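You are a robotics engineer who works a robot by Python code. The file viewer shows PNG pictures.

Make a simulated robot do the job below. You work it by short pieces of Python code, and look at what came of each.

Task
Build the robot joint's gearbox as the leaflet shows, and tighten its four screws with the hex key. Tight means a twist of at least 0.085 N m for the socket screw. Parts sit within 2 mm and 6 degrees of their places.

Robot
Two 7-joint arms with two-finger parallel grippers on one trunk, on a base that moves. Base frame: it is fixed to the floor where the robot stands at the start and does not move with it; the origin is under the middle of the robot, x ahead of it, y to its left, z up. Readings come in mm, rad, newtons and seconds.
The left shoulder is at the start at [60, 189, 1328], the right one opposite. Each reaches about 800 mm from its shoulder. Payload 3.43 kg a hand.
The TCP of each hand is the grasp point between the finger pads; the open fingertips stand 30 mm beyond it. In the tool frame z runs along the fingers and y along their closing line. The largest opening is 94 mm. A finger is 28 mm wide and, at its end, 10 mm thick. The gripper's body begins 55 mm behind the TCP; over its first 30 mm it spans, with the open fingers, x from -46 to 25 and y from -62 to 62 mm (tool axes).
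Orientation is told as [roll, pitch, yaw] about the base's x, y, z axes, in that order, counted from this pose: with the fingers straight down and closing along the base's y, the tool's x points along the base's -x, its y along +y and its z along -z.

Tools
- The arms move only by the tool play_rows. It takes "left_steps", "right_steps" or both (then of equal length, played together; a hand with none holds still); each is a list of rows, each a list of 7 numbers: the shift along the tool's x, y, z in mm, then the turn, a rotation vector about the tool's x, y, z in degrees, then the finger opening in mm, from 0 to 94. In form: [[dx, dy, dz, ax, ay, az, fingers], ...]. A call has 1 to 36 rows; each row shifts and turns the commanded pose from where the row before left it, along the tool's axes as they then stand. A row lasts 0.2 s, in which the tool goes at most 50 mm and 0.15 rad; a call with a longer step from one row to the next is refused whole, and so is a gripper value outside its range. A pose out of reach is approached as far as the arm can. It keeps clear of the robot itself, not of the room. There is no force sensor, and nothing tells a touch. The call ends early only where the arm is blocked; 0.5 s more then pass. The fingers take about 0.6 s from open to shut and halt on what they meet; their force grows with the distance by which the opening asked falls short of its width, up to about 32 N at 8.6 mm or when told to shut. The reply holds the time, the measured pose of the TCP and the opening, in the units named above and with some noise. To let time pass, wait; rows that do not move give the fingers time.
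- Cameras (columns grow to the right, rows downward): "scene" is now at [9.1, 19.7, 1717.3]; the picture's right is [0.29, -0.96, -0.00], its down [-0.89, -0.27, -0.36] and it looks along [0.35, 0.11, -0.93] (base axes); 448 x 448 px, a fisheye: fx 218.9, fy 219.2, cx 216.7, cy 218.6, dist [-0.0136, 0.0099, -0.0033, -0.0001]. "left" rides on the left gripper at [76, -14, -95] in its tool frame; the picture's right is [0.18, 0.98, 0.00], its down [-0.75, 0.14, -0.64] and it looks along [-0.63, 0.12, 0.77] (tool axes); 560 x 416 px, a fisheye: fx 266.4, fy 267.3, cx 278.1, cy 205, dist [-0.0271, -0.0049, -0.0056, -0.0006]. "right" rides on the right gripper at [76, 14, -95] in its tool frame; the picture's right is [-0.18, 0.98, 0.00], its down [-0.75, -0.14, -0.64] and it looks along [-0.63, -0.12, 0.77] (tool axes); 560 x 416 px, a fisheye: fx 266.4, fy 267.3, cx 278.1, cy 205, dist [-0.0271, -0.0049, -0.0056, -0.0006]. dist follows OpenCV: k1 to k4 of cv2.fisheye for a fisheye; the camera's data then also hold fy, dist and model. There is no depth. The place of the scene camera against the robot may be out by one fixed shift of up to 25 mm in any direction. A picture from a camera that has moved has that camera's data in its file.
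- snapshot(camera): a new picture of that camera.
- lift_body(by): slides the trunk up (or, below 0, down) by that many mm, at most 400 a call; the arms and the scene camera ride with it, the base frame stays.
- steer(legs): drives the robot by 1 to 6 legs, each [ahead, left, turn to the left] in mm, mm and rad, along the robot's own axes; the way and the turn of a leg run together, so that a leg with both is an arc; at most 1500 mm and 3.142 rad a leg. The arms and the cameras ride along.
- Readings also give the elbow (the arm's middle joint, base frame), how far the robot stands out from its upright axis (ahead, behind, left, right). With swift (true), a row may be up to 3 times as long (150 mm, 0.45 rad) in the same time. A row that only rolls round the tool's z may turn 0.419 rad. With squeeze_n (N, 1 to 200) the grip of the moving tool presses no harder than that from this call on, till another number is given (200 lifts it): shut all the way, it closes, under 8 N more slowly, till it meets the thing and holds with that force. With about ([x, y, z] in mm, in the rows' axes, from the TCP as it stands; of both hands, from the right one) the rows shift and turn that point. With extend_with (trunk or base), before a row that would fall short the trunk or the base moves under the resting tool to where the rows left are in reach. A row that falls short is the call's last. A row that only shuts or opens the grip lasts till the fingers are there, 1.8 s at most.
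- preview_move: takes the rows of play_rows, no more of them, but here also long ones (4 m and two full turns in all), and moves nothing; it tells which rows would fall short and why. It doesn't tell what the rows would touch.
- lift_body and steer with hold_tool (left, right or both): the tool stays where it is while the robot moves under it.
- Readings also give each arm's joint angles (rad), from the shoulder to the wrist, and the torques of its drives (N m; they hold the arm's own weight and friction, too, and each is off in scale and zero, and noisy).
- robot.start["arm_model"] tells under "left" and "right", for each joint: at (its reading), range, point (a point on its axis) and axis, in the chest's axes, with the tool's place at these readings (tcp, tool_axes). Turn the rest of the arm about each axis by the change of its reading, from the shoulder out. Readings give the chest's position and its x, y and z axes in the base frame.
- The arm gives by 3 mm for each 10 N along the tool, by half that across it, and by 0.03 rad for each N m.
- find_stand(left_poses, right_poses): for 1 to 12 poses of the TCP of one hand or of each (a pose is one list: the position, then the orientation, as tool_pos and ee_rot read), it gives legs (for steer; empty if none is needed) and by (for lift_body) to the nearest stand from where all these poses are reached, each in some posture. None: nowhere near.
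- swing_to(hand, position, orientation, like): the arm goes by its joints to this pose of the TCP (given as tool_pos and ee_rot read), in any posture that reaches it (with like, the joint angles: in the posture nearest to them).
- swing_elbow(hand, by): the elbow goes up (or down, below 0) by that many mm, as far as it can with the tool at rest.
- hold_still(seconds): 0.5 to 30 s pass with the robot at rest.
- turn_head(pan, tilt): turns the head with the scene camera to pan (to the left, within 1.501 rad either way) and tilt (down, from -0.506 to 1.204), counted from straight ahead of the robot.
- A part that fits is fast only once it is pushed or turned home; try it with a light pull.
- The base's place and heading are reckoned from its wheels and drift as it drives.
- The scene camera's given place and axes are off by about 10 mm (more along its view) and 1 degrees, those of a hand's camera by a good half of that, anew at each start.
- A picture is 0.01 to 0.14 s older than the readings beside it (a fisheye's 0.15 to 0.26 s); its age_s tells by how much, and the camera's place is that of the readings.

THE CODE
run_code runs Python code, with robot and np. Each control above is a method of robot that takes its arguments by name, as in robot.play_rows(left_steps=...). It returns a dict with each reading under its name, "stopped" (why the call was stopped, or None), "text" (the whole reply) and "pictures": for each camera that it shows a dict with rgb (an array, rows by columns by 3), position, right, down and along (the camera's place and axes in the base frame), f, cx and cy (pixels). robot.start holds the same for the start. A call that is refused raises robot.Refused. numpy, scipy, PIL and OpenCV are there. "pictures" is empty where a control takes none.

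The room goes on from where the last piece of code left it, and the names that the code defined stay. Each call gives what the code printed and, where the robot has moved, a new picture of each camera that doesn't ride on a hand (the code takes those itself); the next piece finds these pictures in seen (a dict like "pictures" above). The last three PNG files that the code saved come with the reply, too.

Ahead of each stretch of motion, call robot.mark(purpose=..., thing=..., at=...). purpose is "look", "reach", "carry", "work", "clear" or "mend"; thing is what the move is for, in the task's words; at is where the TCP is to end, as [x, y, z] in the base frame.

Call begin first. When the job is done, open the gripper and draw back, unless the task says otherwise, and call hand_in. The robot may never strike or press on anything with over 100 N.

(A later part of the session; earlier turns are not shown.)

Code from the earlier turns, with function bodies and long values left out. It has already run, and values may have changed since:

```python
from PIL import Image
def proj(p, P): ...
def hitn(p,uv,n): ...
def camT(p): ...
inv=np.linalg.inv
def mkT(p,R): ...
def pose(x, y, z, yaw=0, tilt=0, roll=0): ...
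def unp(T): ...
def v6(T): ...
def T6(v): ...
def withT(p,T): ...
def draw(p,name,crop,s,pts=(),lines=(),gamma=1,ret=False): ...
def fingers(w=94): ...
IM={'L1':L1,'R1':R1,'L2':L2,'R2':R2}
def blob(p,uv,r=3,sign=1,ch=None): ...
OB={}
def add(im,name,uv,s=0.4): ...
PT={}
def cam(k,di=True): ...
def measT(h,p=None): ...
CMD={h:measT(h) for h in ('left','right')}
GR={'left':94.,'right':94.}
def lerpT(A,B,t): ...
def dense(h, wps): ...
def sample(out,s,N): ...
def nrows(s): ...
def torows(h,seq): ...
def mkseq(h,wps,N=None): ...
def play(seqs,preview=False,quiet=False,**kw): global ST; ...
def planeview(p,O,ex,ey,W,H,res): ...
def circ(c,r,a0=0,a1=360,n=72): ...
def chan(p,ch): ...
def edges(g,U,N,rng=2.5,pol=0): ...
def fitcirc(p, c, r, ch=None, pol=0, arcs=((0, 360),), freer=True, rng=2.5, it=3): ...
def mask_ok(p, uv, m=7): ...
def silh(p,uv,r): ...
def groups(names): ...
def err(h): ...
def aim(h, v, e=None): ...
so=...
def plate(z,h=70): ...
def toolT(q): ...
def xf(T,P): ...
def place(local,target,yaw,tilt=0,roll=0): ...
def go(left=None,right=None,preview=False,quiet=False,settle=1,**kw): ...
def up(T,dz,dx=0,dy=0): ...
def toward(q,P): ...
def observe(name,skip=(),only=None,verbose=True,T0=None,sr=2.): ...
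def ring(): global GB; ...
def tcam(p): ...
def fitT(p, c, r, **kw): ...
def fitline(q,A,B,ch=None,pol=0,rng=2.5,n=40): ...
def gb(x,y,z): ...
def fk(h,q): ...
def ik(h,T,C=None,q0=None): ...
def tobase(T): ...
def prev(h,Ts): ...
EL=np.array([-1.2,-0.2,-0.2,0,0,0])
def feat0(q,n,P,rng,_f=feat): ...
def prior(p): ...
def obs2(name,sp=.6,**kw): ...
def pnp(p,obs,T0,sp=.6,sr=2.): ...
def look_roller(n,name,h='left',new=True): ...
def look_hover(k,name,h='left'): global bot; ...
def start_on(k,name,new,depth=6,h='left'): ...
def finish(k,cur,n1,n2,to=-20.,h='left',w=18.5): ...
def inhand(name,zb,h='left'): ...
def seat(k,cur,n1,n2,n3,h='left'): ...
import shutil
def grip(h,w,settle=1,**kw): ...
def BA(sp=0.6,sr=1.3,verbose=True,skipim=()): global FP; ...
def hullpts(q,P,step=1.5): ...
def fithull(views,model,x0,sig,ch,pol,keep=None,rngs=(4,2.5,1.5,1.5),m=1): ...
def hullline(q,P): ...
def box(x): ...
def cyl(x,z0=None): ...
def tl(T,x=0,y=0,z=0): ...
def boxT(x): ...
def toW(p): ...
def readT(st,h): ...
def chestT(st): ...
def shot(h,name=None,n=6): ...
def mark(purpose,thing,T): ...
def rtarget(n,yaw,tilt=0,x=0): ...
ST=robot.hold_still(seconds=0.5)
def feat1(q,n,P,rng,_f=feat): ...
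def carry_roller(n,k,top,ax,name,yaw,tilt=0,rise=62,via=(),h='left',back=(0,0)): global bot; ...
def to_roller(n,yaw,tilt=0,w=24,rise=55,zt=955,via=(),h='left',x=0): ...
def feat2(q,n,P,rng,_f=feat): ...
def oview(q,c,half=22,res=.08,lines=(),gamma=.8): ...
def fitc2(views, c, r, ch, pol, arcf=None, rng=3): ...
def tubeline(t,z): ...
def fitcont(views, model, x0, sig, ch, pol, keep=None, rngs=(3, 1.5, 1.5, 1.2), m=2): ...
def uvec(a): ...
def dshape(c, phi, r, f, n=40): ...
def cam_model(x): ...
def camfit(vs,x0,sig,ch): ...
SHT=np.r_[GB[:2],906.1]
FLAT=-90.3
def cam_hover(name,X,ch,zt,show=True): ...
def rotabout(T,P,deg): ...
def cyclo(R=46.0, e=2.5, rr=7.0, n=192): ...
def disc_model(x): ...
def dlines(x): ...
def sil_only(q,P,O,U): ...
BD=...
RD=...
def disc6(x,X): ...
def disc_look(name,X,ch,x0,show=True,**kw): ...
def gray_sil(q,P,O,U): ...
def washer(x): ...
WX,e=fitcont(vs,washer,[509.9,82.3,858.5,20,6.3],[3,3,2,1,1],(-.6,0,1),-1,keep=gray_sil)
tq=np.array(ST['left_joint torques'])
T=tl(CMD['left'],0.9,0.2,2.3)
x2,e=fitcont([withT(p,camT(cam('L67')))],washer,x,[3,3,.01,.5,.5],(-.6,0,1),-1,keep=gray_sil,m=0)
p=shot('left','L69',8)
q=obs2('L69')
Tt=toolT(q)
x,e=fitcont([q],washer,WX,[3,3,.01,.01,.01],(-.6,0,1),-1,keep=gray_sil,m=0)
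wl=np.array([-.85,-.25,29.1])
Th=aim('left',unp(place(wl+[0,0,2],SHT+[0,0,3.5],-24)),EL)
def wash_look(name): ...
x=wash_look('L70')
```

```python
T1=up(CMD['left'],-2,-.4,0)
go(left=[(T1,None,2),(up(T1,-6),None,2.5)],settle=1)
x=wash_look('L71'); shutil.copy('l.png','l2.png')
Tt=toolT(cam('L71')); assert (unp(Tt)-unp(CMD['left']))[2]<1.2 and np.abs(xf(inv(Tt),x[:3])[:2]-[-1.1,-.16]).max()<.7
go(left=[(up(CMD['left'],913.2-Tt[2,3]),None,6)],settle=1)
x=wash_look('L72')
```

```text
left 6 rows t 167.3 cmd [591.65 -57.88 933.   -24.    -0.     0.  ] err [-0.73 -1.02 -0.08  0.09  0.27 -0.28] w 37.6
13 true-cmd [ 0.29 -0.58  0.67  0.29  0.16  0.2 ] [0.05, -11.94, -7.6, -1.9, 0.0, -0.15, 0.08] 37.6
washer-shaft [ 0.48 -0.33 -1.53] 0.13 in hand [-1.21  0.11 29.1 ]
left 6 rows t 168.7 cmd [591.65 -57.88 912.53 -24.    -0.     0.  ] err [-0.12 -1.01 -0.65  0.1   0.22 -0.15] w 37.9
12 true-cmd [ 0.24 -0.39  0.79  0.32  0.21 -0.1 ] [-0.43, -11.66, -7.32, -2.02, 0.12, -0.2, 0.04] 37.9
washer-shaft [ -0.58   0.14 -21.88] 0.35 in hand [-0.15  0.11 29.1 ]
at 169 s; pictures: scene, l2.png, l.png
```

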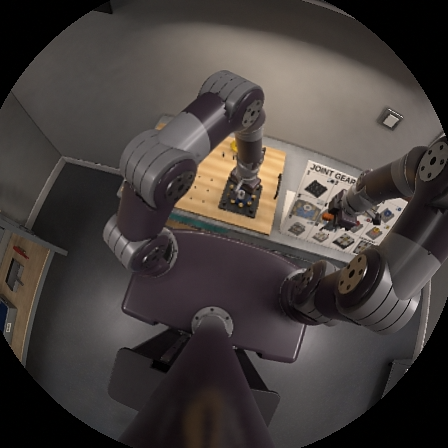

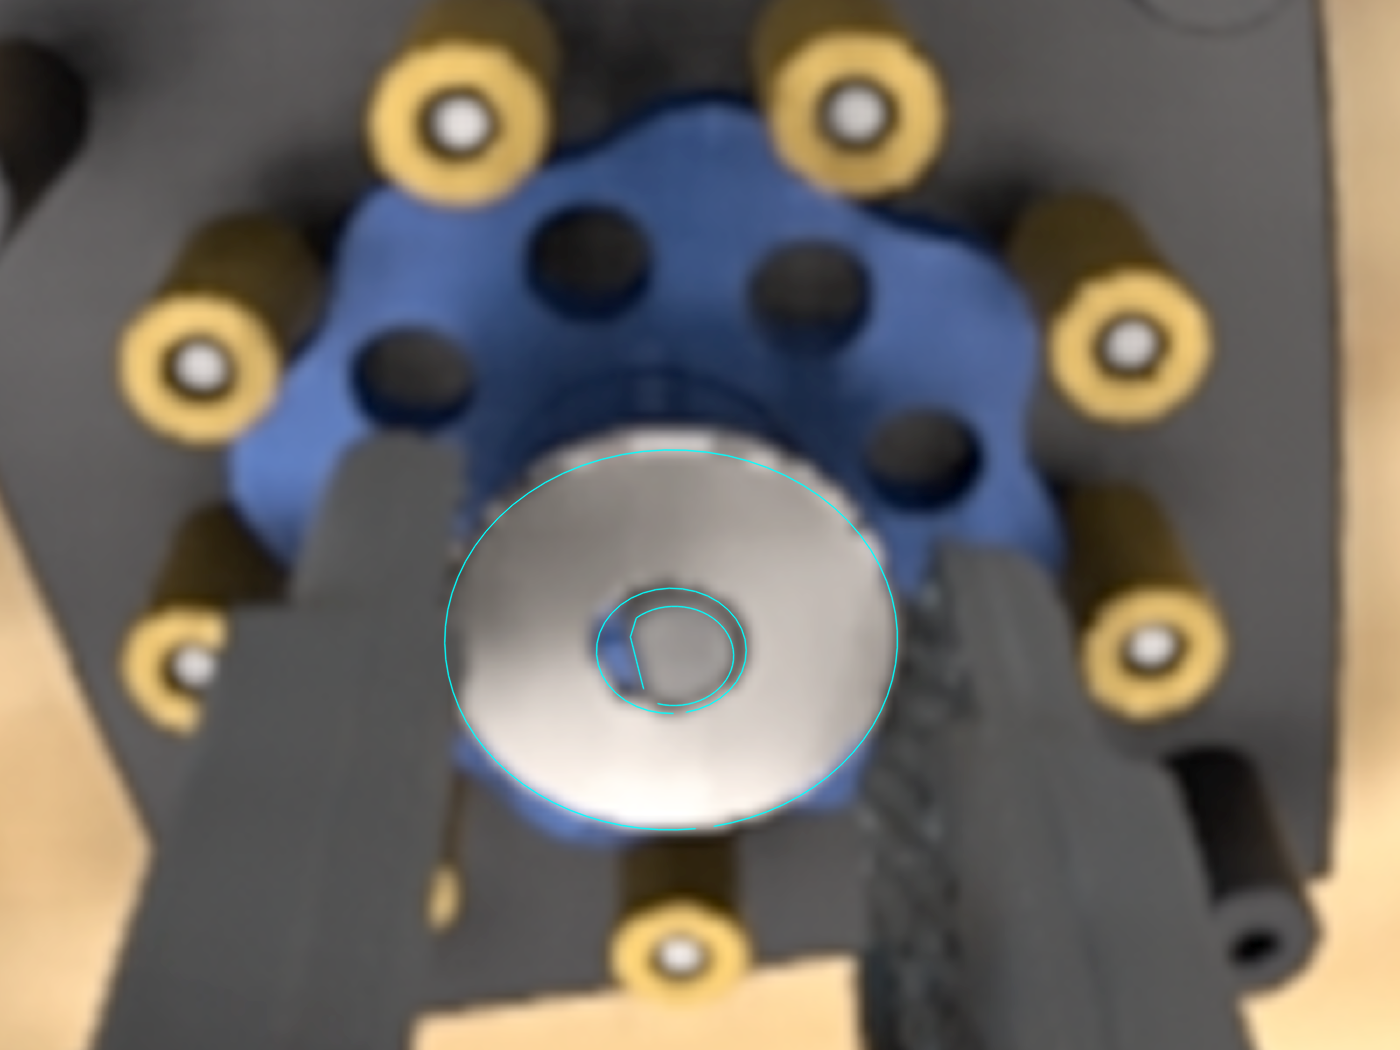

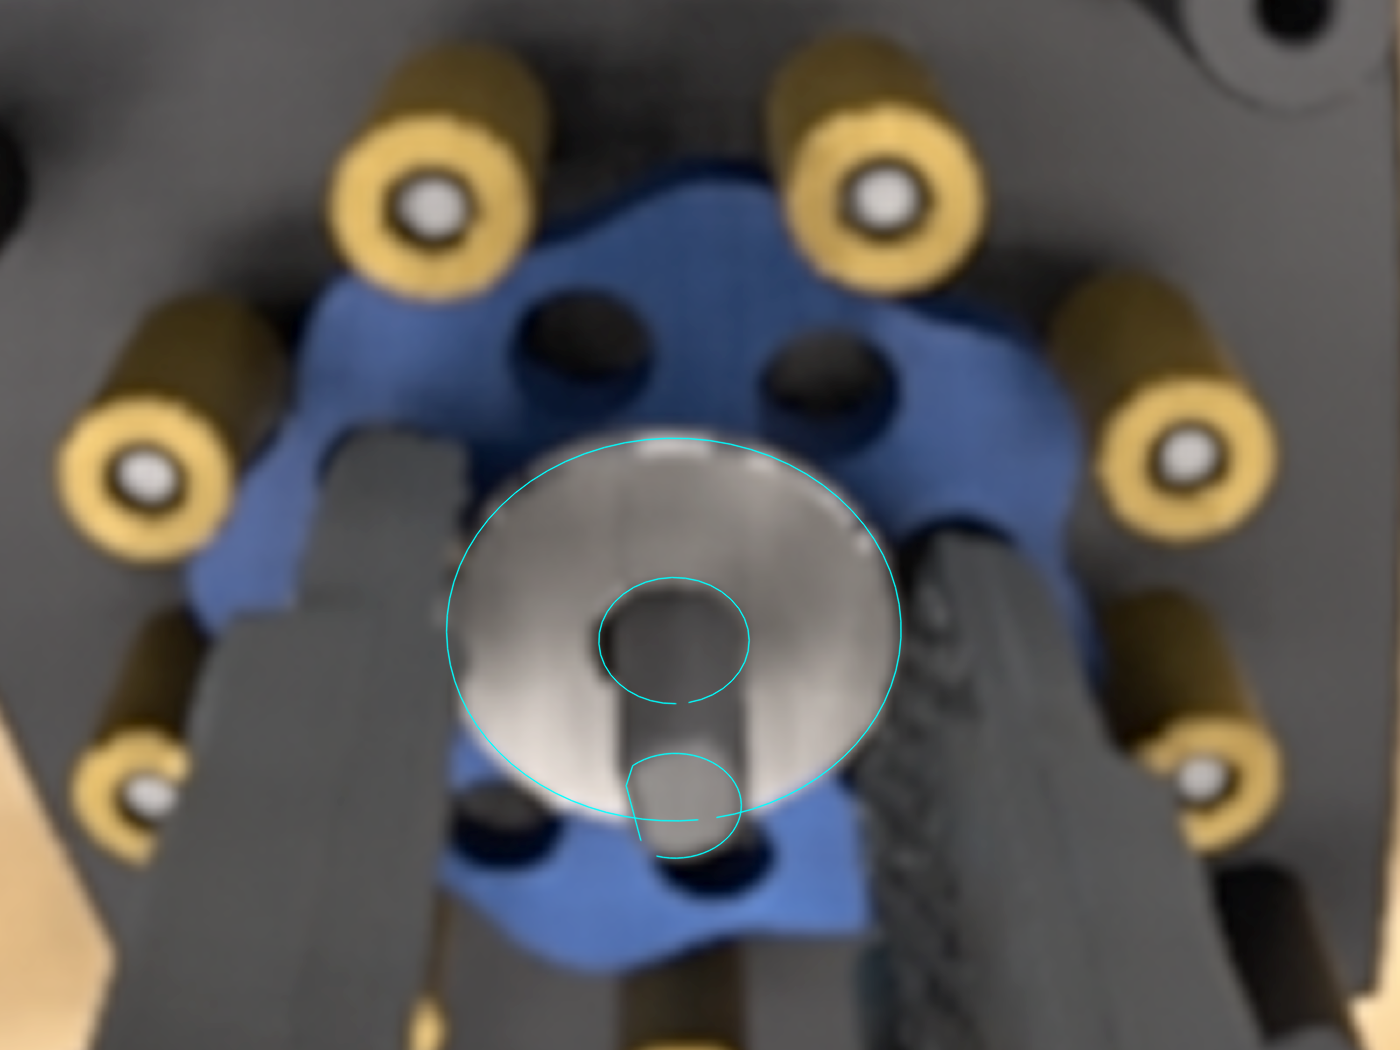

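```python
mark('clear','white washer on the shaft',CMD['left']); grip('left',43)
p=shot('left','L73',6)
RX,e=fitcont([cam('L10'),cam('L25')],cam_model,[780.6,131.8,863.5,-57,6.2,4.3,-2.5,14.9],[3,3,.5,20,.3,.3,.3,.3],(1,-.6,0),-1); print(RX,e)
cr=RX[:3]+RX[6]*uvec(RX[3]); cr[2]=863.8
EL[:]=[.2,-.3,0,0,0,0]
Tg=aim('left',unp(place(np.array([0,0,25.3]),cr,5)),EL); print(unp(Tg))
mark('reach','red cam',Tg)
go(left=[(up(CMD['left'],52),GR['left'],22,18),(up(Tg,62),39,42,28),(Tg,38,15)],settle=2)
p=shot('left','L74',8); q=obs2('L74'); Tt=toolT(q); print(unp(Tt)-unp(CMD['left']),ST['left_joint torques'])
x,e=fitcont([q],cam_model,np.r_[RX[:2],863.8,RX[3:]],[3,3,.01,20,.01,.01,.01,.01],(1,-.6,0),-1,m=0,rngs=(4,2,1.5,1.2)); print(x,e,xf(inv(Tt),x[:3]+x[6]*uvec(x[3])))
a=draw(q,'',(220,110,350,220),6,lines=[cam_model(x)[0][:56],cam_model(x)[0][56:]],gamma=.7,ret=True)
b=draw(IM['L73'],'',(220,110,350,220),6,gamma=.7,ret=True); Image.fromarray(np.hstack([a,b])).save('l.png')
```

```text
left width 43.0 t 169.5
[781.71 131.53 861.67 -53.85   6.25   4.51  -2.74  14.74] 0.22
[779.89 134.04 889.1    5.    -0.     0.  ]
left 16 rows t 172.8 cmd [779.89 134.04 889.1    5.    -0.     0.  ] err [-1.71 -0.71 -1.07 -0.22  0.19 -0.21] w 37.8
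L74 DI [-0.14  1.28  0.47  0.49  3.59 -0.13] {'yhub': [0.1, -0.1]}
[-0.63 -0.03 -0.64 -0.08  0.13 -0.07] [0.22, -16.39, -9.45, -3.71, 0.09, -0.13, -0.01]
[781.05 131.48 863.8  -51.37   6.24   4.51  -2.74  14.74] 0.33 [ 0.01 -0.36 24.66]
at 173 s; pictures: scene, l.png
```

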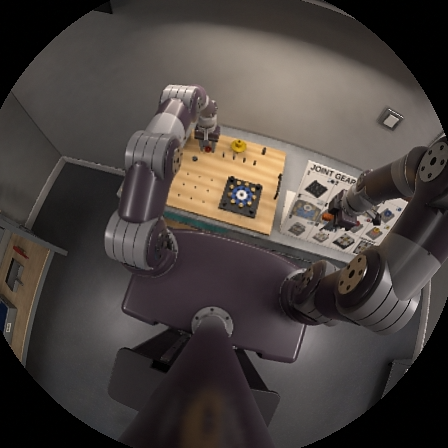

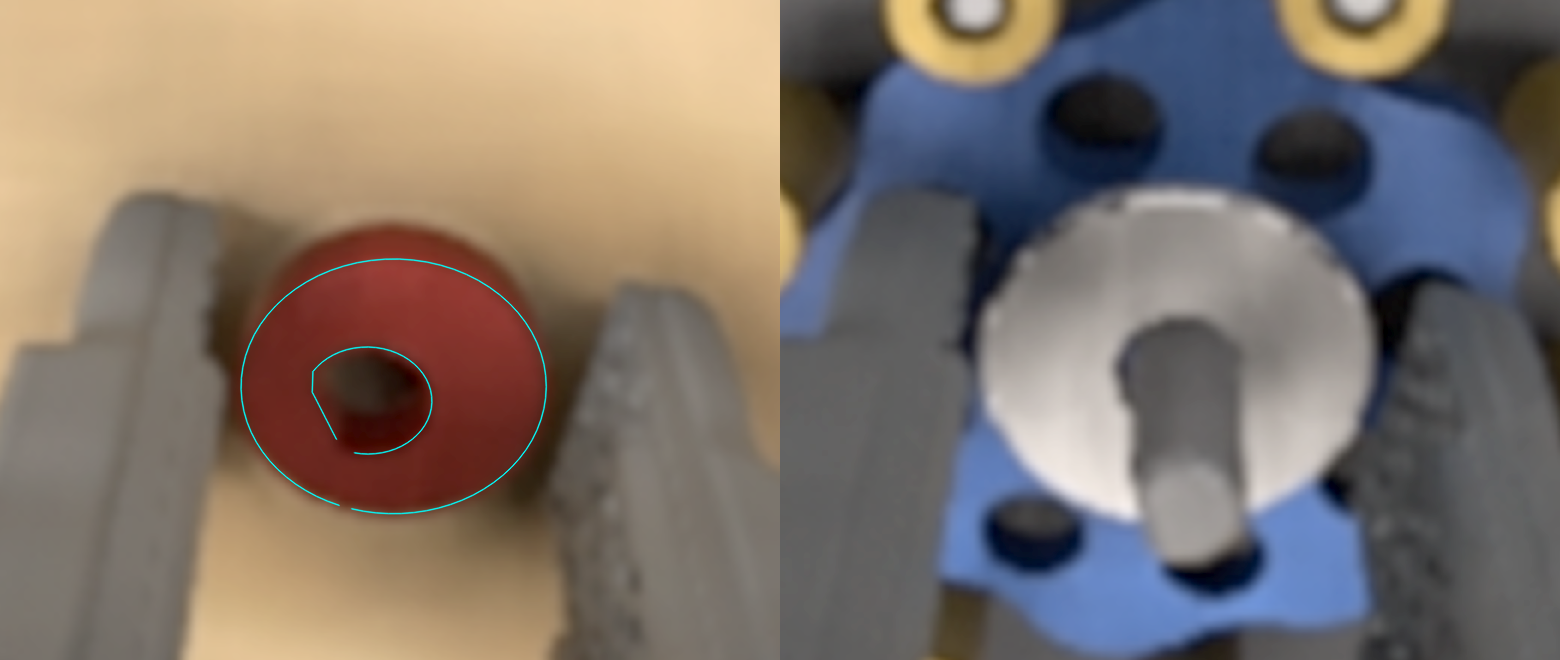

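```python
RX0=np.array([781.0,131.6,863.8,-55,6.3,4.4,-2.5,14.9]); ims=[]
def flatline(x): s=np.linspace(-3.3,3.3,24); return x[:3]+x[4]*uvec(x[3])+s[:,None]*uvec(x[3]+90),-np.tile(uvec(x[3]),(24,1))
for k in ('L10','L25','L74'):
    q=cam(k); c,r,e=fitcirc(q,np.r_[779.6,133.8,863.8],14.9,(1,-1.3,0),-1,arcs=((toward(q,cr)+80,toward(q,cr)+280),),freer=False,rng=3)
    x0=np.r_[c+2.5*uvec(-55.),-55,4.4]; f,e=fitcont([q],flatline,x0,[.01,.01,.01,20,2],(1,0,0),-1,m=None,rngs=(2.5,1.5,1.2)); print(k,c,f,e)
    X=np.r_[c+2.5*uvec(f[3]),f[3],RX0[4:]]
    ims.append(oview(q,c,18,.065,lines=[cam_model(X)[0][:40],cam_model(X)[0][40:56],cam_model(X)[0][56:]],gamma=.8 if k!='L74' else .55))
Image.fromarray(np.hstack(ims)).save('v.png')
```

```text
L10 [778.79 133.71 863.8 ] [780.22 131.66 863.8  -56.33   4.39] 0.05
L25 [779.46 133.85 863.8 ] [780.9  131.8  863.8  -55.94   4.47] 0.04
L74 [779.39 133.57 863.8 ] [780.82 131.53 863.8  -53.44   4.13] 0.42
at 173 s; pictures: v.png
```

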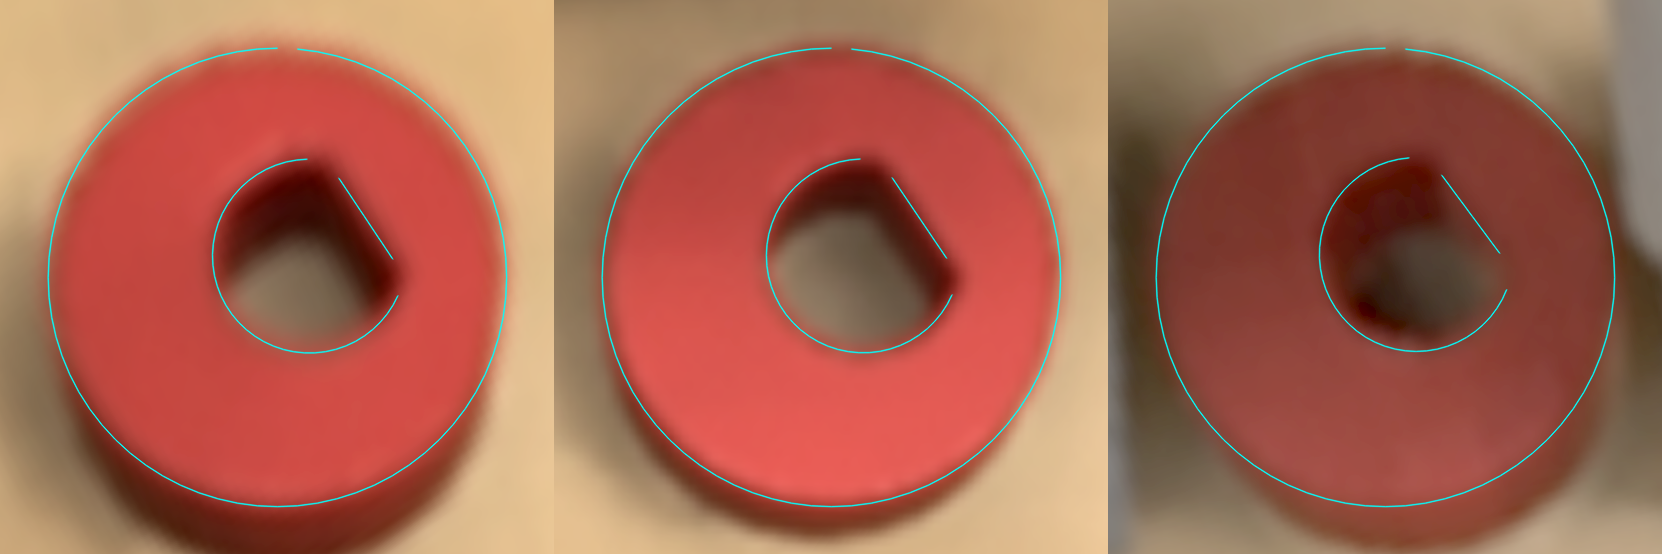

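```python
grip('left',0,squeeze_n=15)
p=shot('left','L75',8); q=obs2('L75',verbose=False); Tt=toolT(q); print(unp(Tt)-unp(CMD['left']),ST['left_joint torques'])
assert 27<ST['left_gripper_width']<31
zt=24.9; rel=-56.1-unp(Tt)[3]
def red_look(name,new=True):
    if new: p=shot('left',name,8); obs2(name,verbose=False)
    q=cam(name); Tt=toolT(q); print(sum(k[0]==name for k in OB),'true-cmd',unp(Tt)-unp(CMD['left']),ST['left_joint torques'])
    c0=xf(Tt,[0,-.2,zt]); a=toward(q,c0)
    c,r,e=fitcirc(q,c0,14.9,(1,-1.3,0),-1,arcs=((a+115,a+255),),freer=False,rng=3)
    c2,r2,e2=fitcirc(q,c0-[0,0,7.5],14.9,(1,-1.3,0),-1,arcs=((a-65,a+55),),freer=False,rng=3)
    phi=unp(Tt)[3]+rel; X=np.r_[(c+c2)/2*[1,1,0]+[0,0,c[2]]+2.5*uvec(phi),phi,RX0[4:]]
    print('body in hand',xf(inv(Tt),c),xf(inv(Tt),c2),'hole-shaft',X[:3]-[0,0,8]-SHT,'flat',round(phi,1))
    draw(q,'l.png',(220,110,350,220),8,lines=[cam_model(X)[0][:56],cam_model(X)[0][56:],dshape(SHT,FLAT,5,3.2)[0]],gamma=.6); return X,Tt
X,Tt=red_look('L75',False); hole=xf(inv(Tt),X[:3])
Th=aim('left',unp(place(hole+[0,0,8],SHT+[0,0,5],FLAT-rel)),EL)
mark('carry','red cam onto the shaft',Th)
go(left=[(up(CMD['left'],66),None,25,25),(up(Th,14),None,40,12),(Th,None,9)],settle=2)
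X,Tt=red_look('L76')
```

```text
left width 28.6 t 174.0
[-0.85 -0.31 -0.09 -0.06 -0.   -0.05] [0.41, -16.02, -9.74, -3.67, 0.05, -0.01, 0.02]
1 true-cmd [-0.85 -0.31 -0.09 -0.06 -0.   -0.05] [0.41, -16.02, -9.74, -3.67, 0.05, -0.01, 0.02]
body in hand [ 0.14 -0.23 24.9 ] [-0.65 -0.38 32.4 ] hole-shaft [187.99 189.8  -49.99] flat -56.1
left 14 rows t 176.9 cmd [592.47 -55.26 944.   -29.26  -0.     0.  ] err [-0.52 -0.73 -0.31  0.03  0.35 -0.02] w 28.6
13 true-cmd [ 1.42 -1.36  0.05  0.19  0.36  0.03] [0.13, -11.17, -7.88, -2.22, -0.01, -0.07, 0.03]
body in hand [-0.59 -0.08 24.9 ] [-0.54 -0.18 32.4 ] hole-shaft [ 1.75 -1.13  5.05] flat -90.1
at 177 s; pictures: scene, l.png
```

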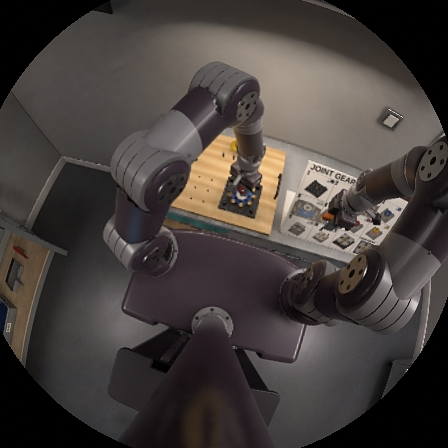

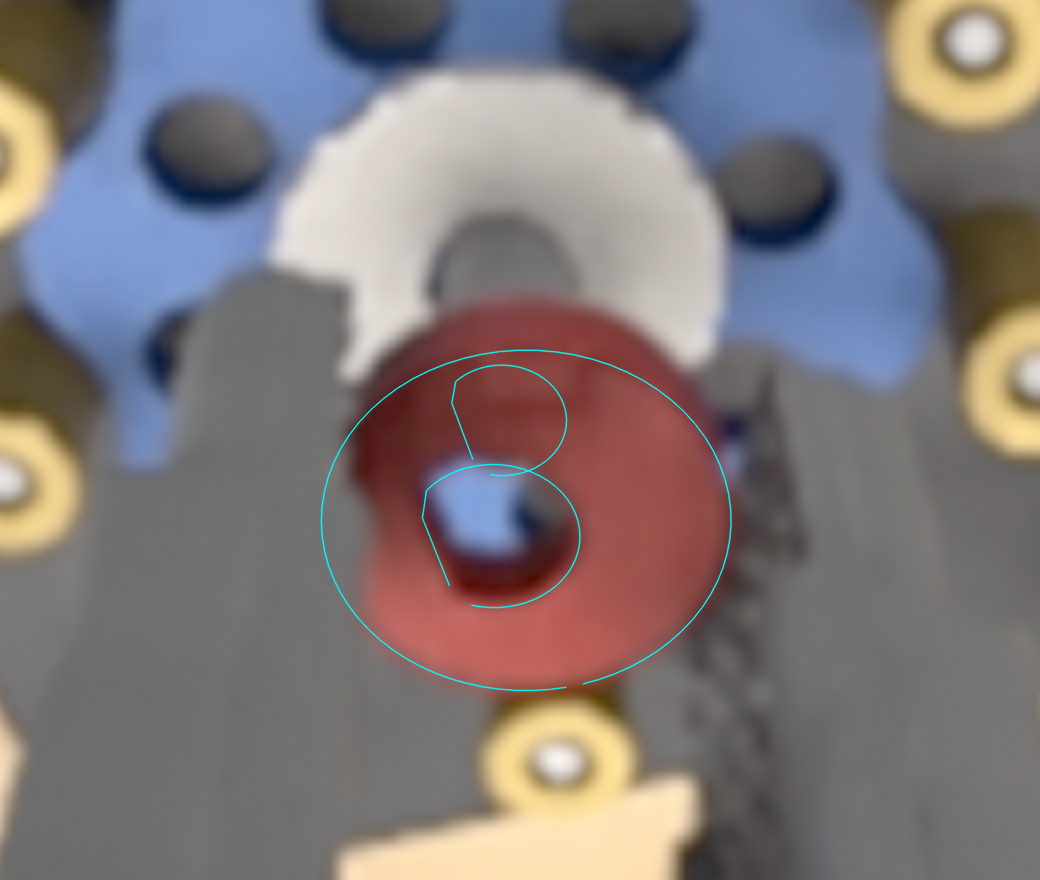

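```python
obs2('L76'); d=X[:3]-[0,0,8]-SHT; d[:2]-=.3*uvec(-29.)[:2]
go(left=[(up(CMD['left'],-d[2]+1.2,-d[0],-d[1]),None,2.5)],settle=2)
X,Tt=red_look('L77')
```

```text
L76 DI [-0.34  1.74  1.05 -0.4   2.51 -1.7 ] {'pin5': [0.0, -0.1], 'pin6': [0.1, -0.1], 'pin7': [0.2, -0.1], 'pin8': [0.3, -0.1], 'p01': [0.1, 0.0], 'p10': [-0.0, -0.1], 'p11': [0.0, -0.1], 'p20': [0.0, 0.0], 'p21': [-0.1, -0.1], 'p22': [-0.1, -0.0], 'so0': [-0.0, 0.1], 'so2': [0.1, 0.4], 'so3': [-0.3, 0.1]}
left 5 rows t 178.0 cmd [590.99 -54.27 940.15 -29.26  -0.     0.  ] err [ 1.2  -1.01 -0.73  0.08  0.28  0.03] w 28.6
14 true-cmd [ 1.46 -0.59 -0.13  0.19  0.32  0.04] [0.04, -11.79, -7.79, -2.22, 0.06, -0.05, 0.01]
body in hand [-0.44  0.02 24.9 ] [-0.49 -0.18 32.4 ] hole-shaft [0.23 0.73 1.02] flat -90.1
at 178 s; pictures: scene, l.png
```

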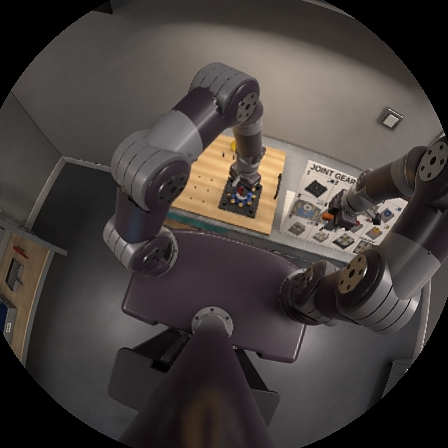

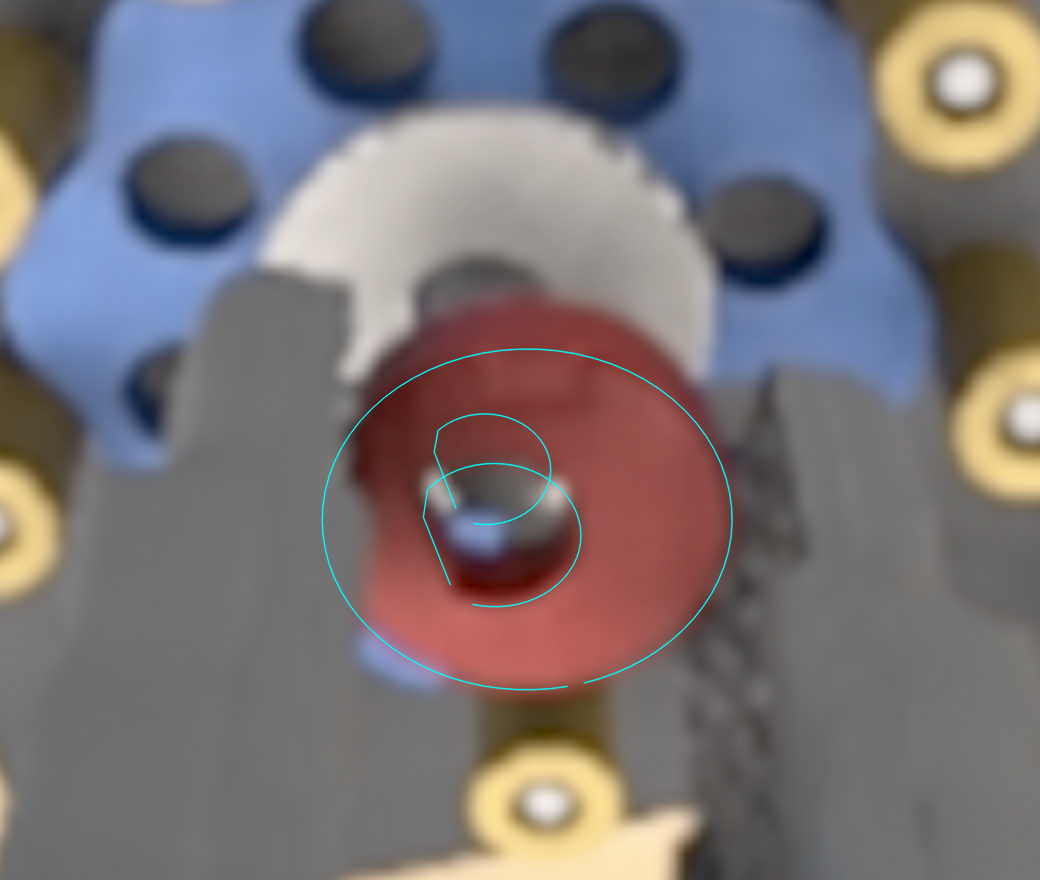

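```python
T1=up(CMD['left'],-1,0,-.4)
go(left=[(T1,None,1),(up(T1,-5),None,2.5)],settle=1)
X,Tt=red_look('L78')
```

```text
left 6 rows t 179.3 cmd [590.99 -54.67 934.15 -29.26  -0.     0.  ] err [ 1.19 -0.88  0.9   0.04  0.39 -0.03] w 28.6
15 true-cmd [ 1.19 -0.47  0.87  0.22  0.39  0.06] [0.35, -11.2, -7.35, -1.94, -0.02, 0.12, 0.05]
body in hand [-0.43 -0.13 24.9 ] [-0.43 -0.32 32.4 ] hole-shaft [-0.1   0.34 -3.98] flat -90.1
at 179 s; pictures: scene, l.png
```

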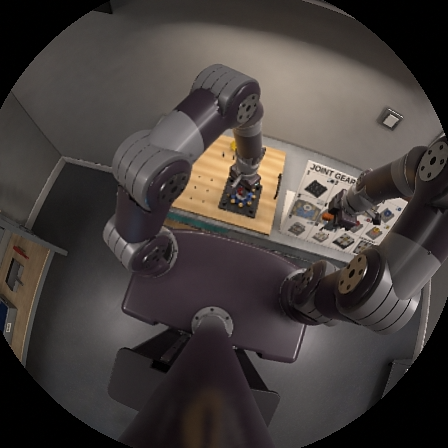

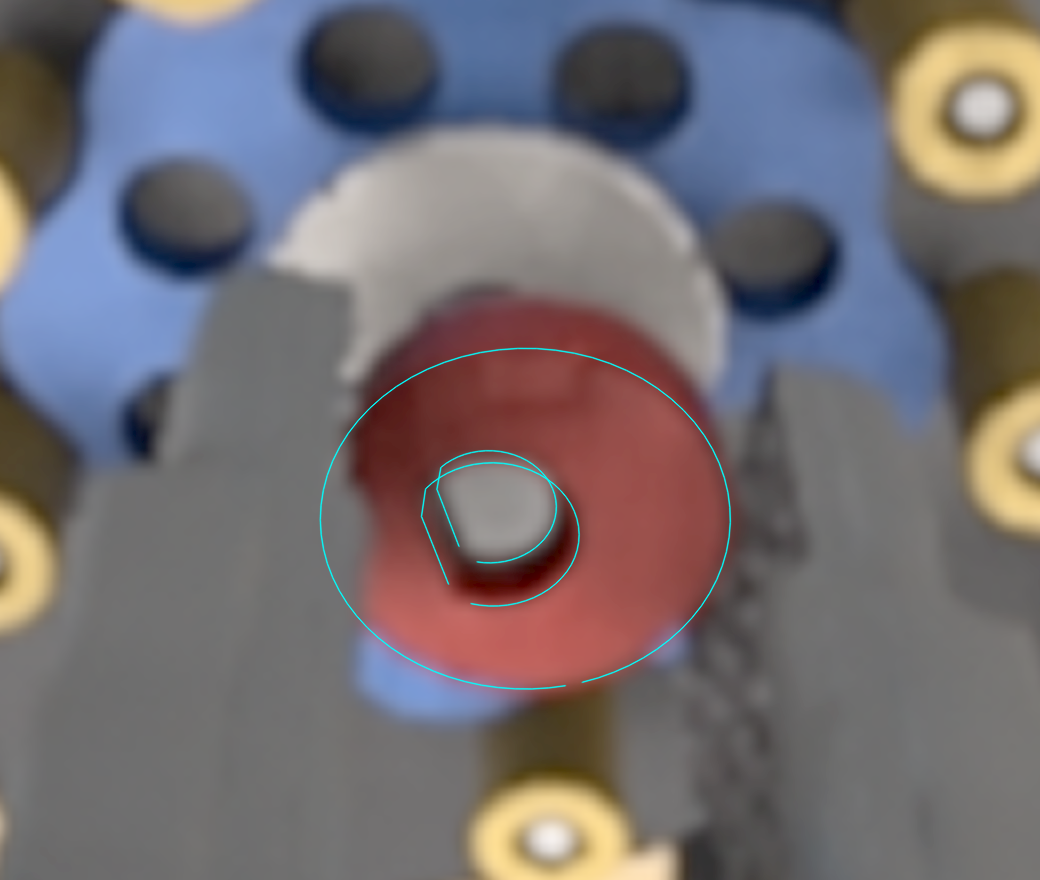

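```python
go(left=[(up(CMD['left'],-19.3,0,-.1),None,6)],settle=1)
X,Tt=red_look('L79'); print(X[:3]); assert X[2]<892
mark('clear','red cam on the shaft',CMD['left']); grip('left',35)
p=shot('left','L80',8); q=obs2('L80',verbose=False); print(unp(toolT(q))-unp(CMD['left']))
c0=np.r_[GB[:2],890.3]-2.5*uvec(FLAT); a=toward(q,c0)
print(fitcirc(q,c0,14.9,(1,-1.3,0),-1,arcs=((a+90,a+160),(a+200,a+270)),freer=False)[0]-c0)
draw(q,'l.png',(200,100,370,230),7,lines=[circ(c0,14.9)],gamma=.7)
```

```text
left 6 rows t 180.7 cmd [590.99 -54.77 914.85 -29.26  -0.     0.  ] err [ 0.08 -1.26  2.25  0.03  0.44 -0.07] w 28.6
11 true-cmd [ 1.01 -0.75  0.9   0.19  0.33  0.06] [0.15, -9.95, -6.48, -1.41, 0.15, 0.26, -0.04]
body in hand [-0.15  0.02 24.9 ] [-0.55 -0.23 32.4 ] hole-shaft [ -0.32   0.11 -23.25] flat -90.1
[592.41 -58.34 890.85]
left width 34.8 t 182.0
[ 0.69 -1.08  0.14  0.19  0.14  0.09]
[0.07 0.11 0.  ]
at 182 s; pictures: scene, l.png
```

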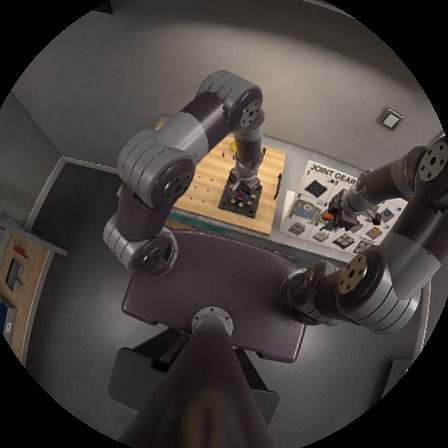

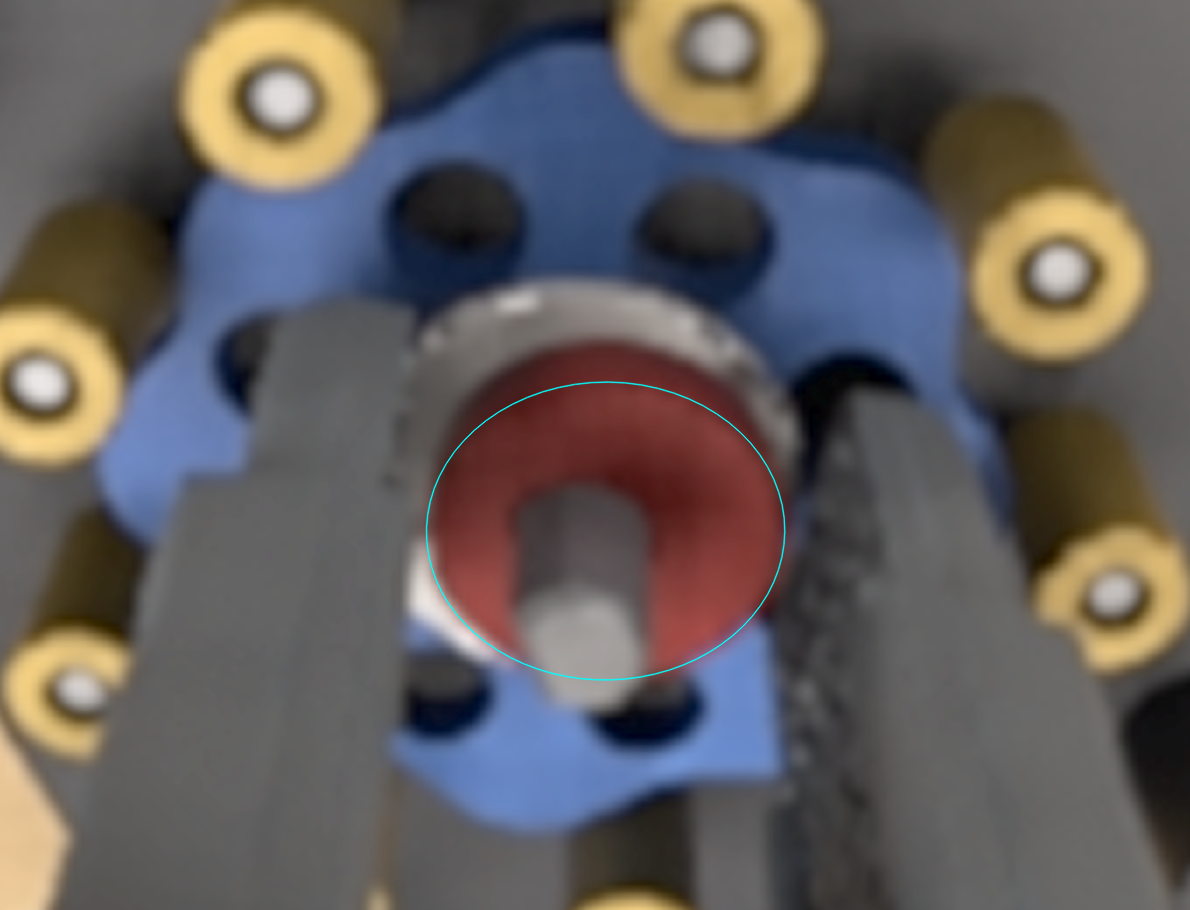

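```python
EL[:]=[.3,-.3,0,0,0,0]
Tg=aim('left',[RD[0],RD[1],872.6+26.3,RD[3],0,0],EL)
mark('reach','red disc',Tg)
go(left=[(up(CMD['left'],46),GR['left'],22,16),(up(Tg,56),88,42,25),(Tg,88,14)],settle=2)
RD2=RD.copy(); RD2[4:]=[7.5,15.1,26.4,5.7,22.5,2.4]
def red_disc(name,x0,sig=(3,3,1.5,5,2,2),new=True,**kw):
    if new: shot('left',name,8); obs2(name,**kw)
    q=cam(name); Tt=toolT(q); print('true-cmd',unp(Tt)-unp(CMD['left']),ST['left_joint torques'])
    x0=x0(Tt) if callable(x0) else x0
    x,e=fitcont([q],lambda x:disc6(x,RD2),x0,sig,(1,-1,0),-1,keep=sil_only,m=0)
    print('disc',x,e,'in tool',xf(inv(Tt),x[:3]),round(x[3]-unp(Tt)[3],2))
    P=disc6(x,RD2)[0]; ls=[P[:192],P[192:237]]+[P[237+18*k:255+18*k] for k in range(8)]+[circ(PT['pin%d'%j]+[0,0,1],7) for j in range(9)]+[circ(PT[n],2.8) for n in so]
    draw(q,'l.png',(100,0,470,290),4,lines=ls,gamma=.7); return x,Tt
x,Tt=red_disc('L81',np.r_[RD[:4],0,0])
```

```text
left 19 rows t 186.5 cmd [675.03 336.6  898.9   21.83  -0.     0.  ] err [-0.89 -0.79 -0.38 -0.26  0.06 -0.39] w 87.9
L81 DI [-0.7   0.54  0.29 -0.83  2.35 -1.08] {}
true-cmd [-0.12 -0.75 -0.18 -0.12  0.09 -0.31] [0.2, -14.68, -9.11, -3.37, 0.05, -0.08, 0.01]
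disc [675.22 335.35 873.98  22.02   0.33  -0.17] 0.16 in tool [-0.06 -0.45 24.75] 0.31
at 187 s; pictures: scene, l.png
```

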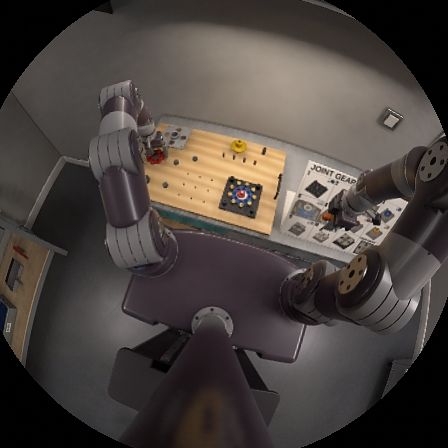

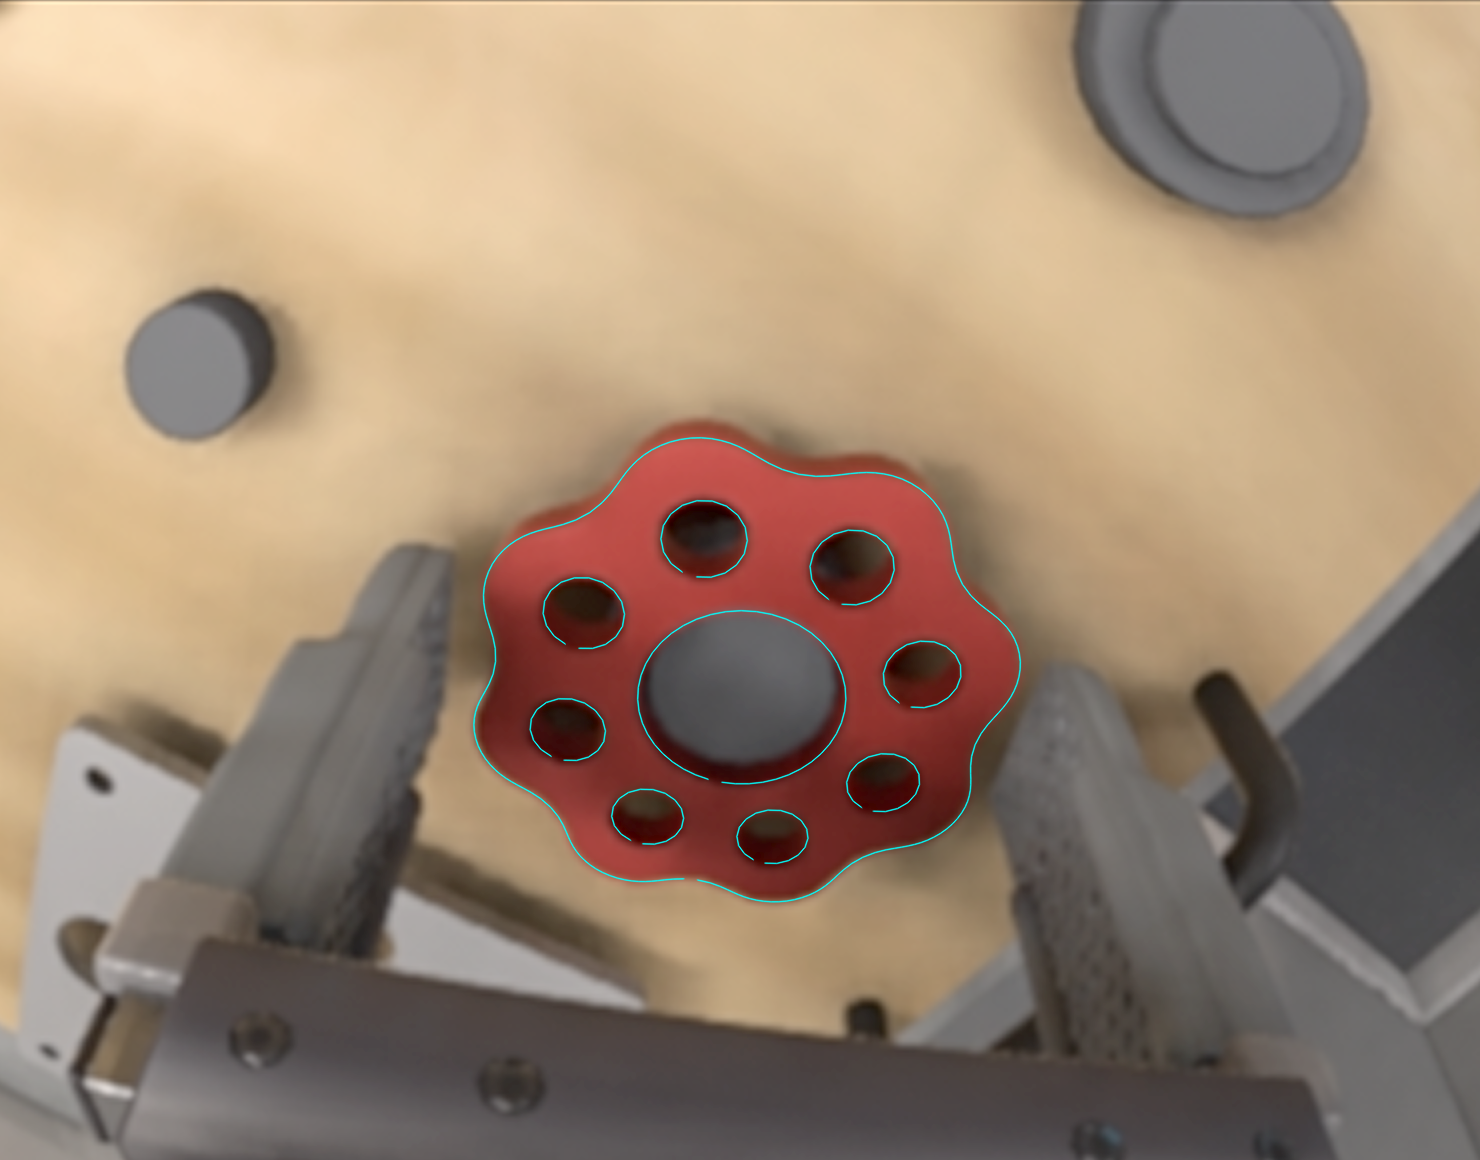

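```python
print(x,unp(Tt),RD2,BD)
```

```text
[675.22 335.35 873.98  22.02   0.33  -0.17] [674.91 335.85 898.72  21.71   0.09  -0.31] [675.33 336.3  872.71  21.83   7.5   15.1   26.4    5.7   22.5    2.4 ] [555.67 241.42 864.2   23.74   7.53  15.06  26.38   5.81   0.01   2.39]
at 187 s; pictures: none, as the robot has not moved
```

```python
draw(cam('L81'),'l.png',(0,0,560,416),2,gamma=.7)
```

```text
at 187 s; pictures: l.png
```

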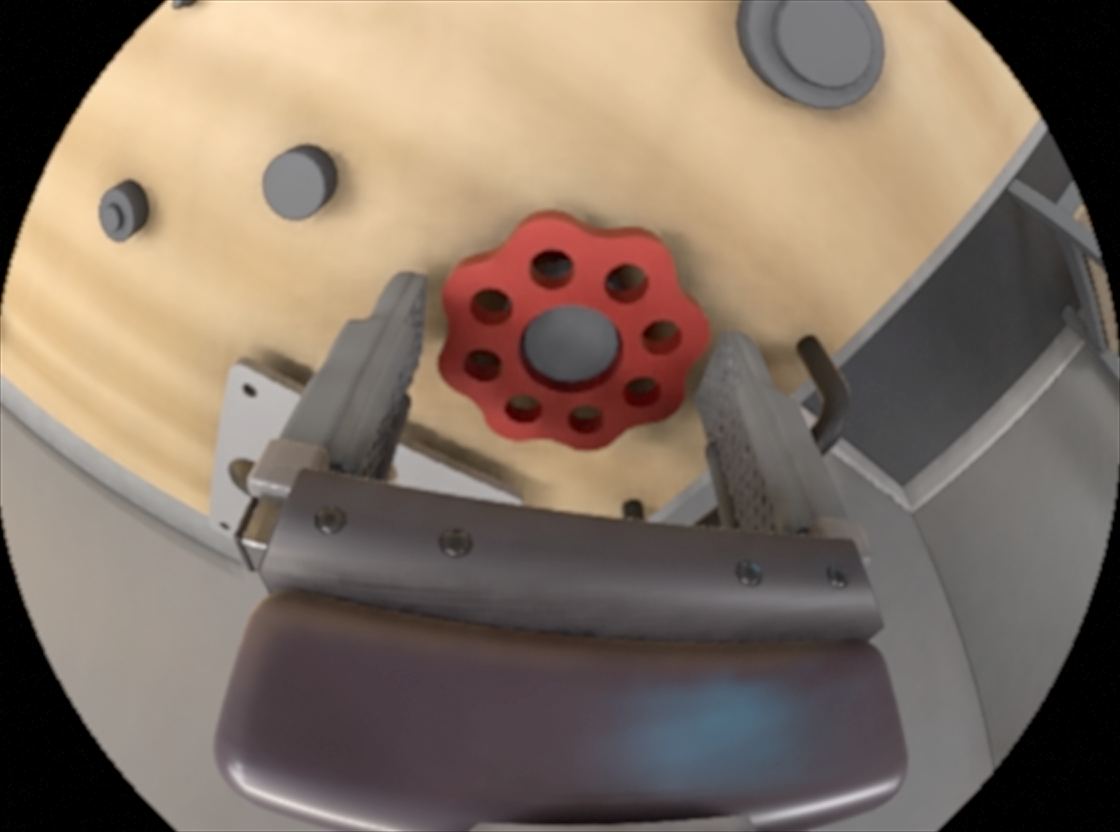

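```python
T=up(CMD['left'],1.3,0.1,-0.3)
mark('reach','red disc',T)
play({'left':[(T,83),(T,0),(T,0)]},squeeze_n=16)
print(ST['left_gripper_width'])
x,Tt=red_disc('L82',np.r_[x[:3],x[3],0,0],verbose=False)
```

```text
left 3 rows t 187.6 cmd [675.13 336.3  900.2   21.83  -0.     0.  ] err [-0.89 -1.91 -1.87 -0.34  0.01 -0.48] w 76.8
76.8
true-cmd [-0.05 -0.99 -0.51 -0.2   0.03 -0.35] [0.57, -14.4, -9.29, -3.67, 0.07, -0.09, -0.02]
disc [675.97 335.31 873.57  21.81   0.15  -0.36] 0.13 in tool [-0.82 -0.17 26.12] 0.19
at 188 s; pictures: scene, l.png
```

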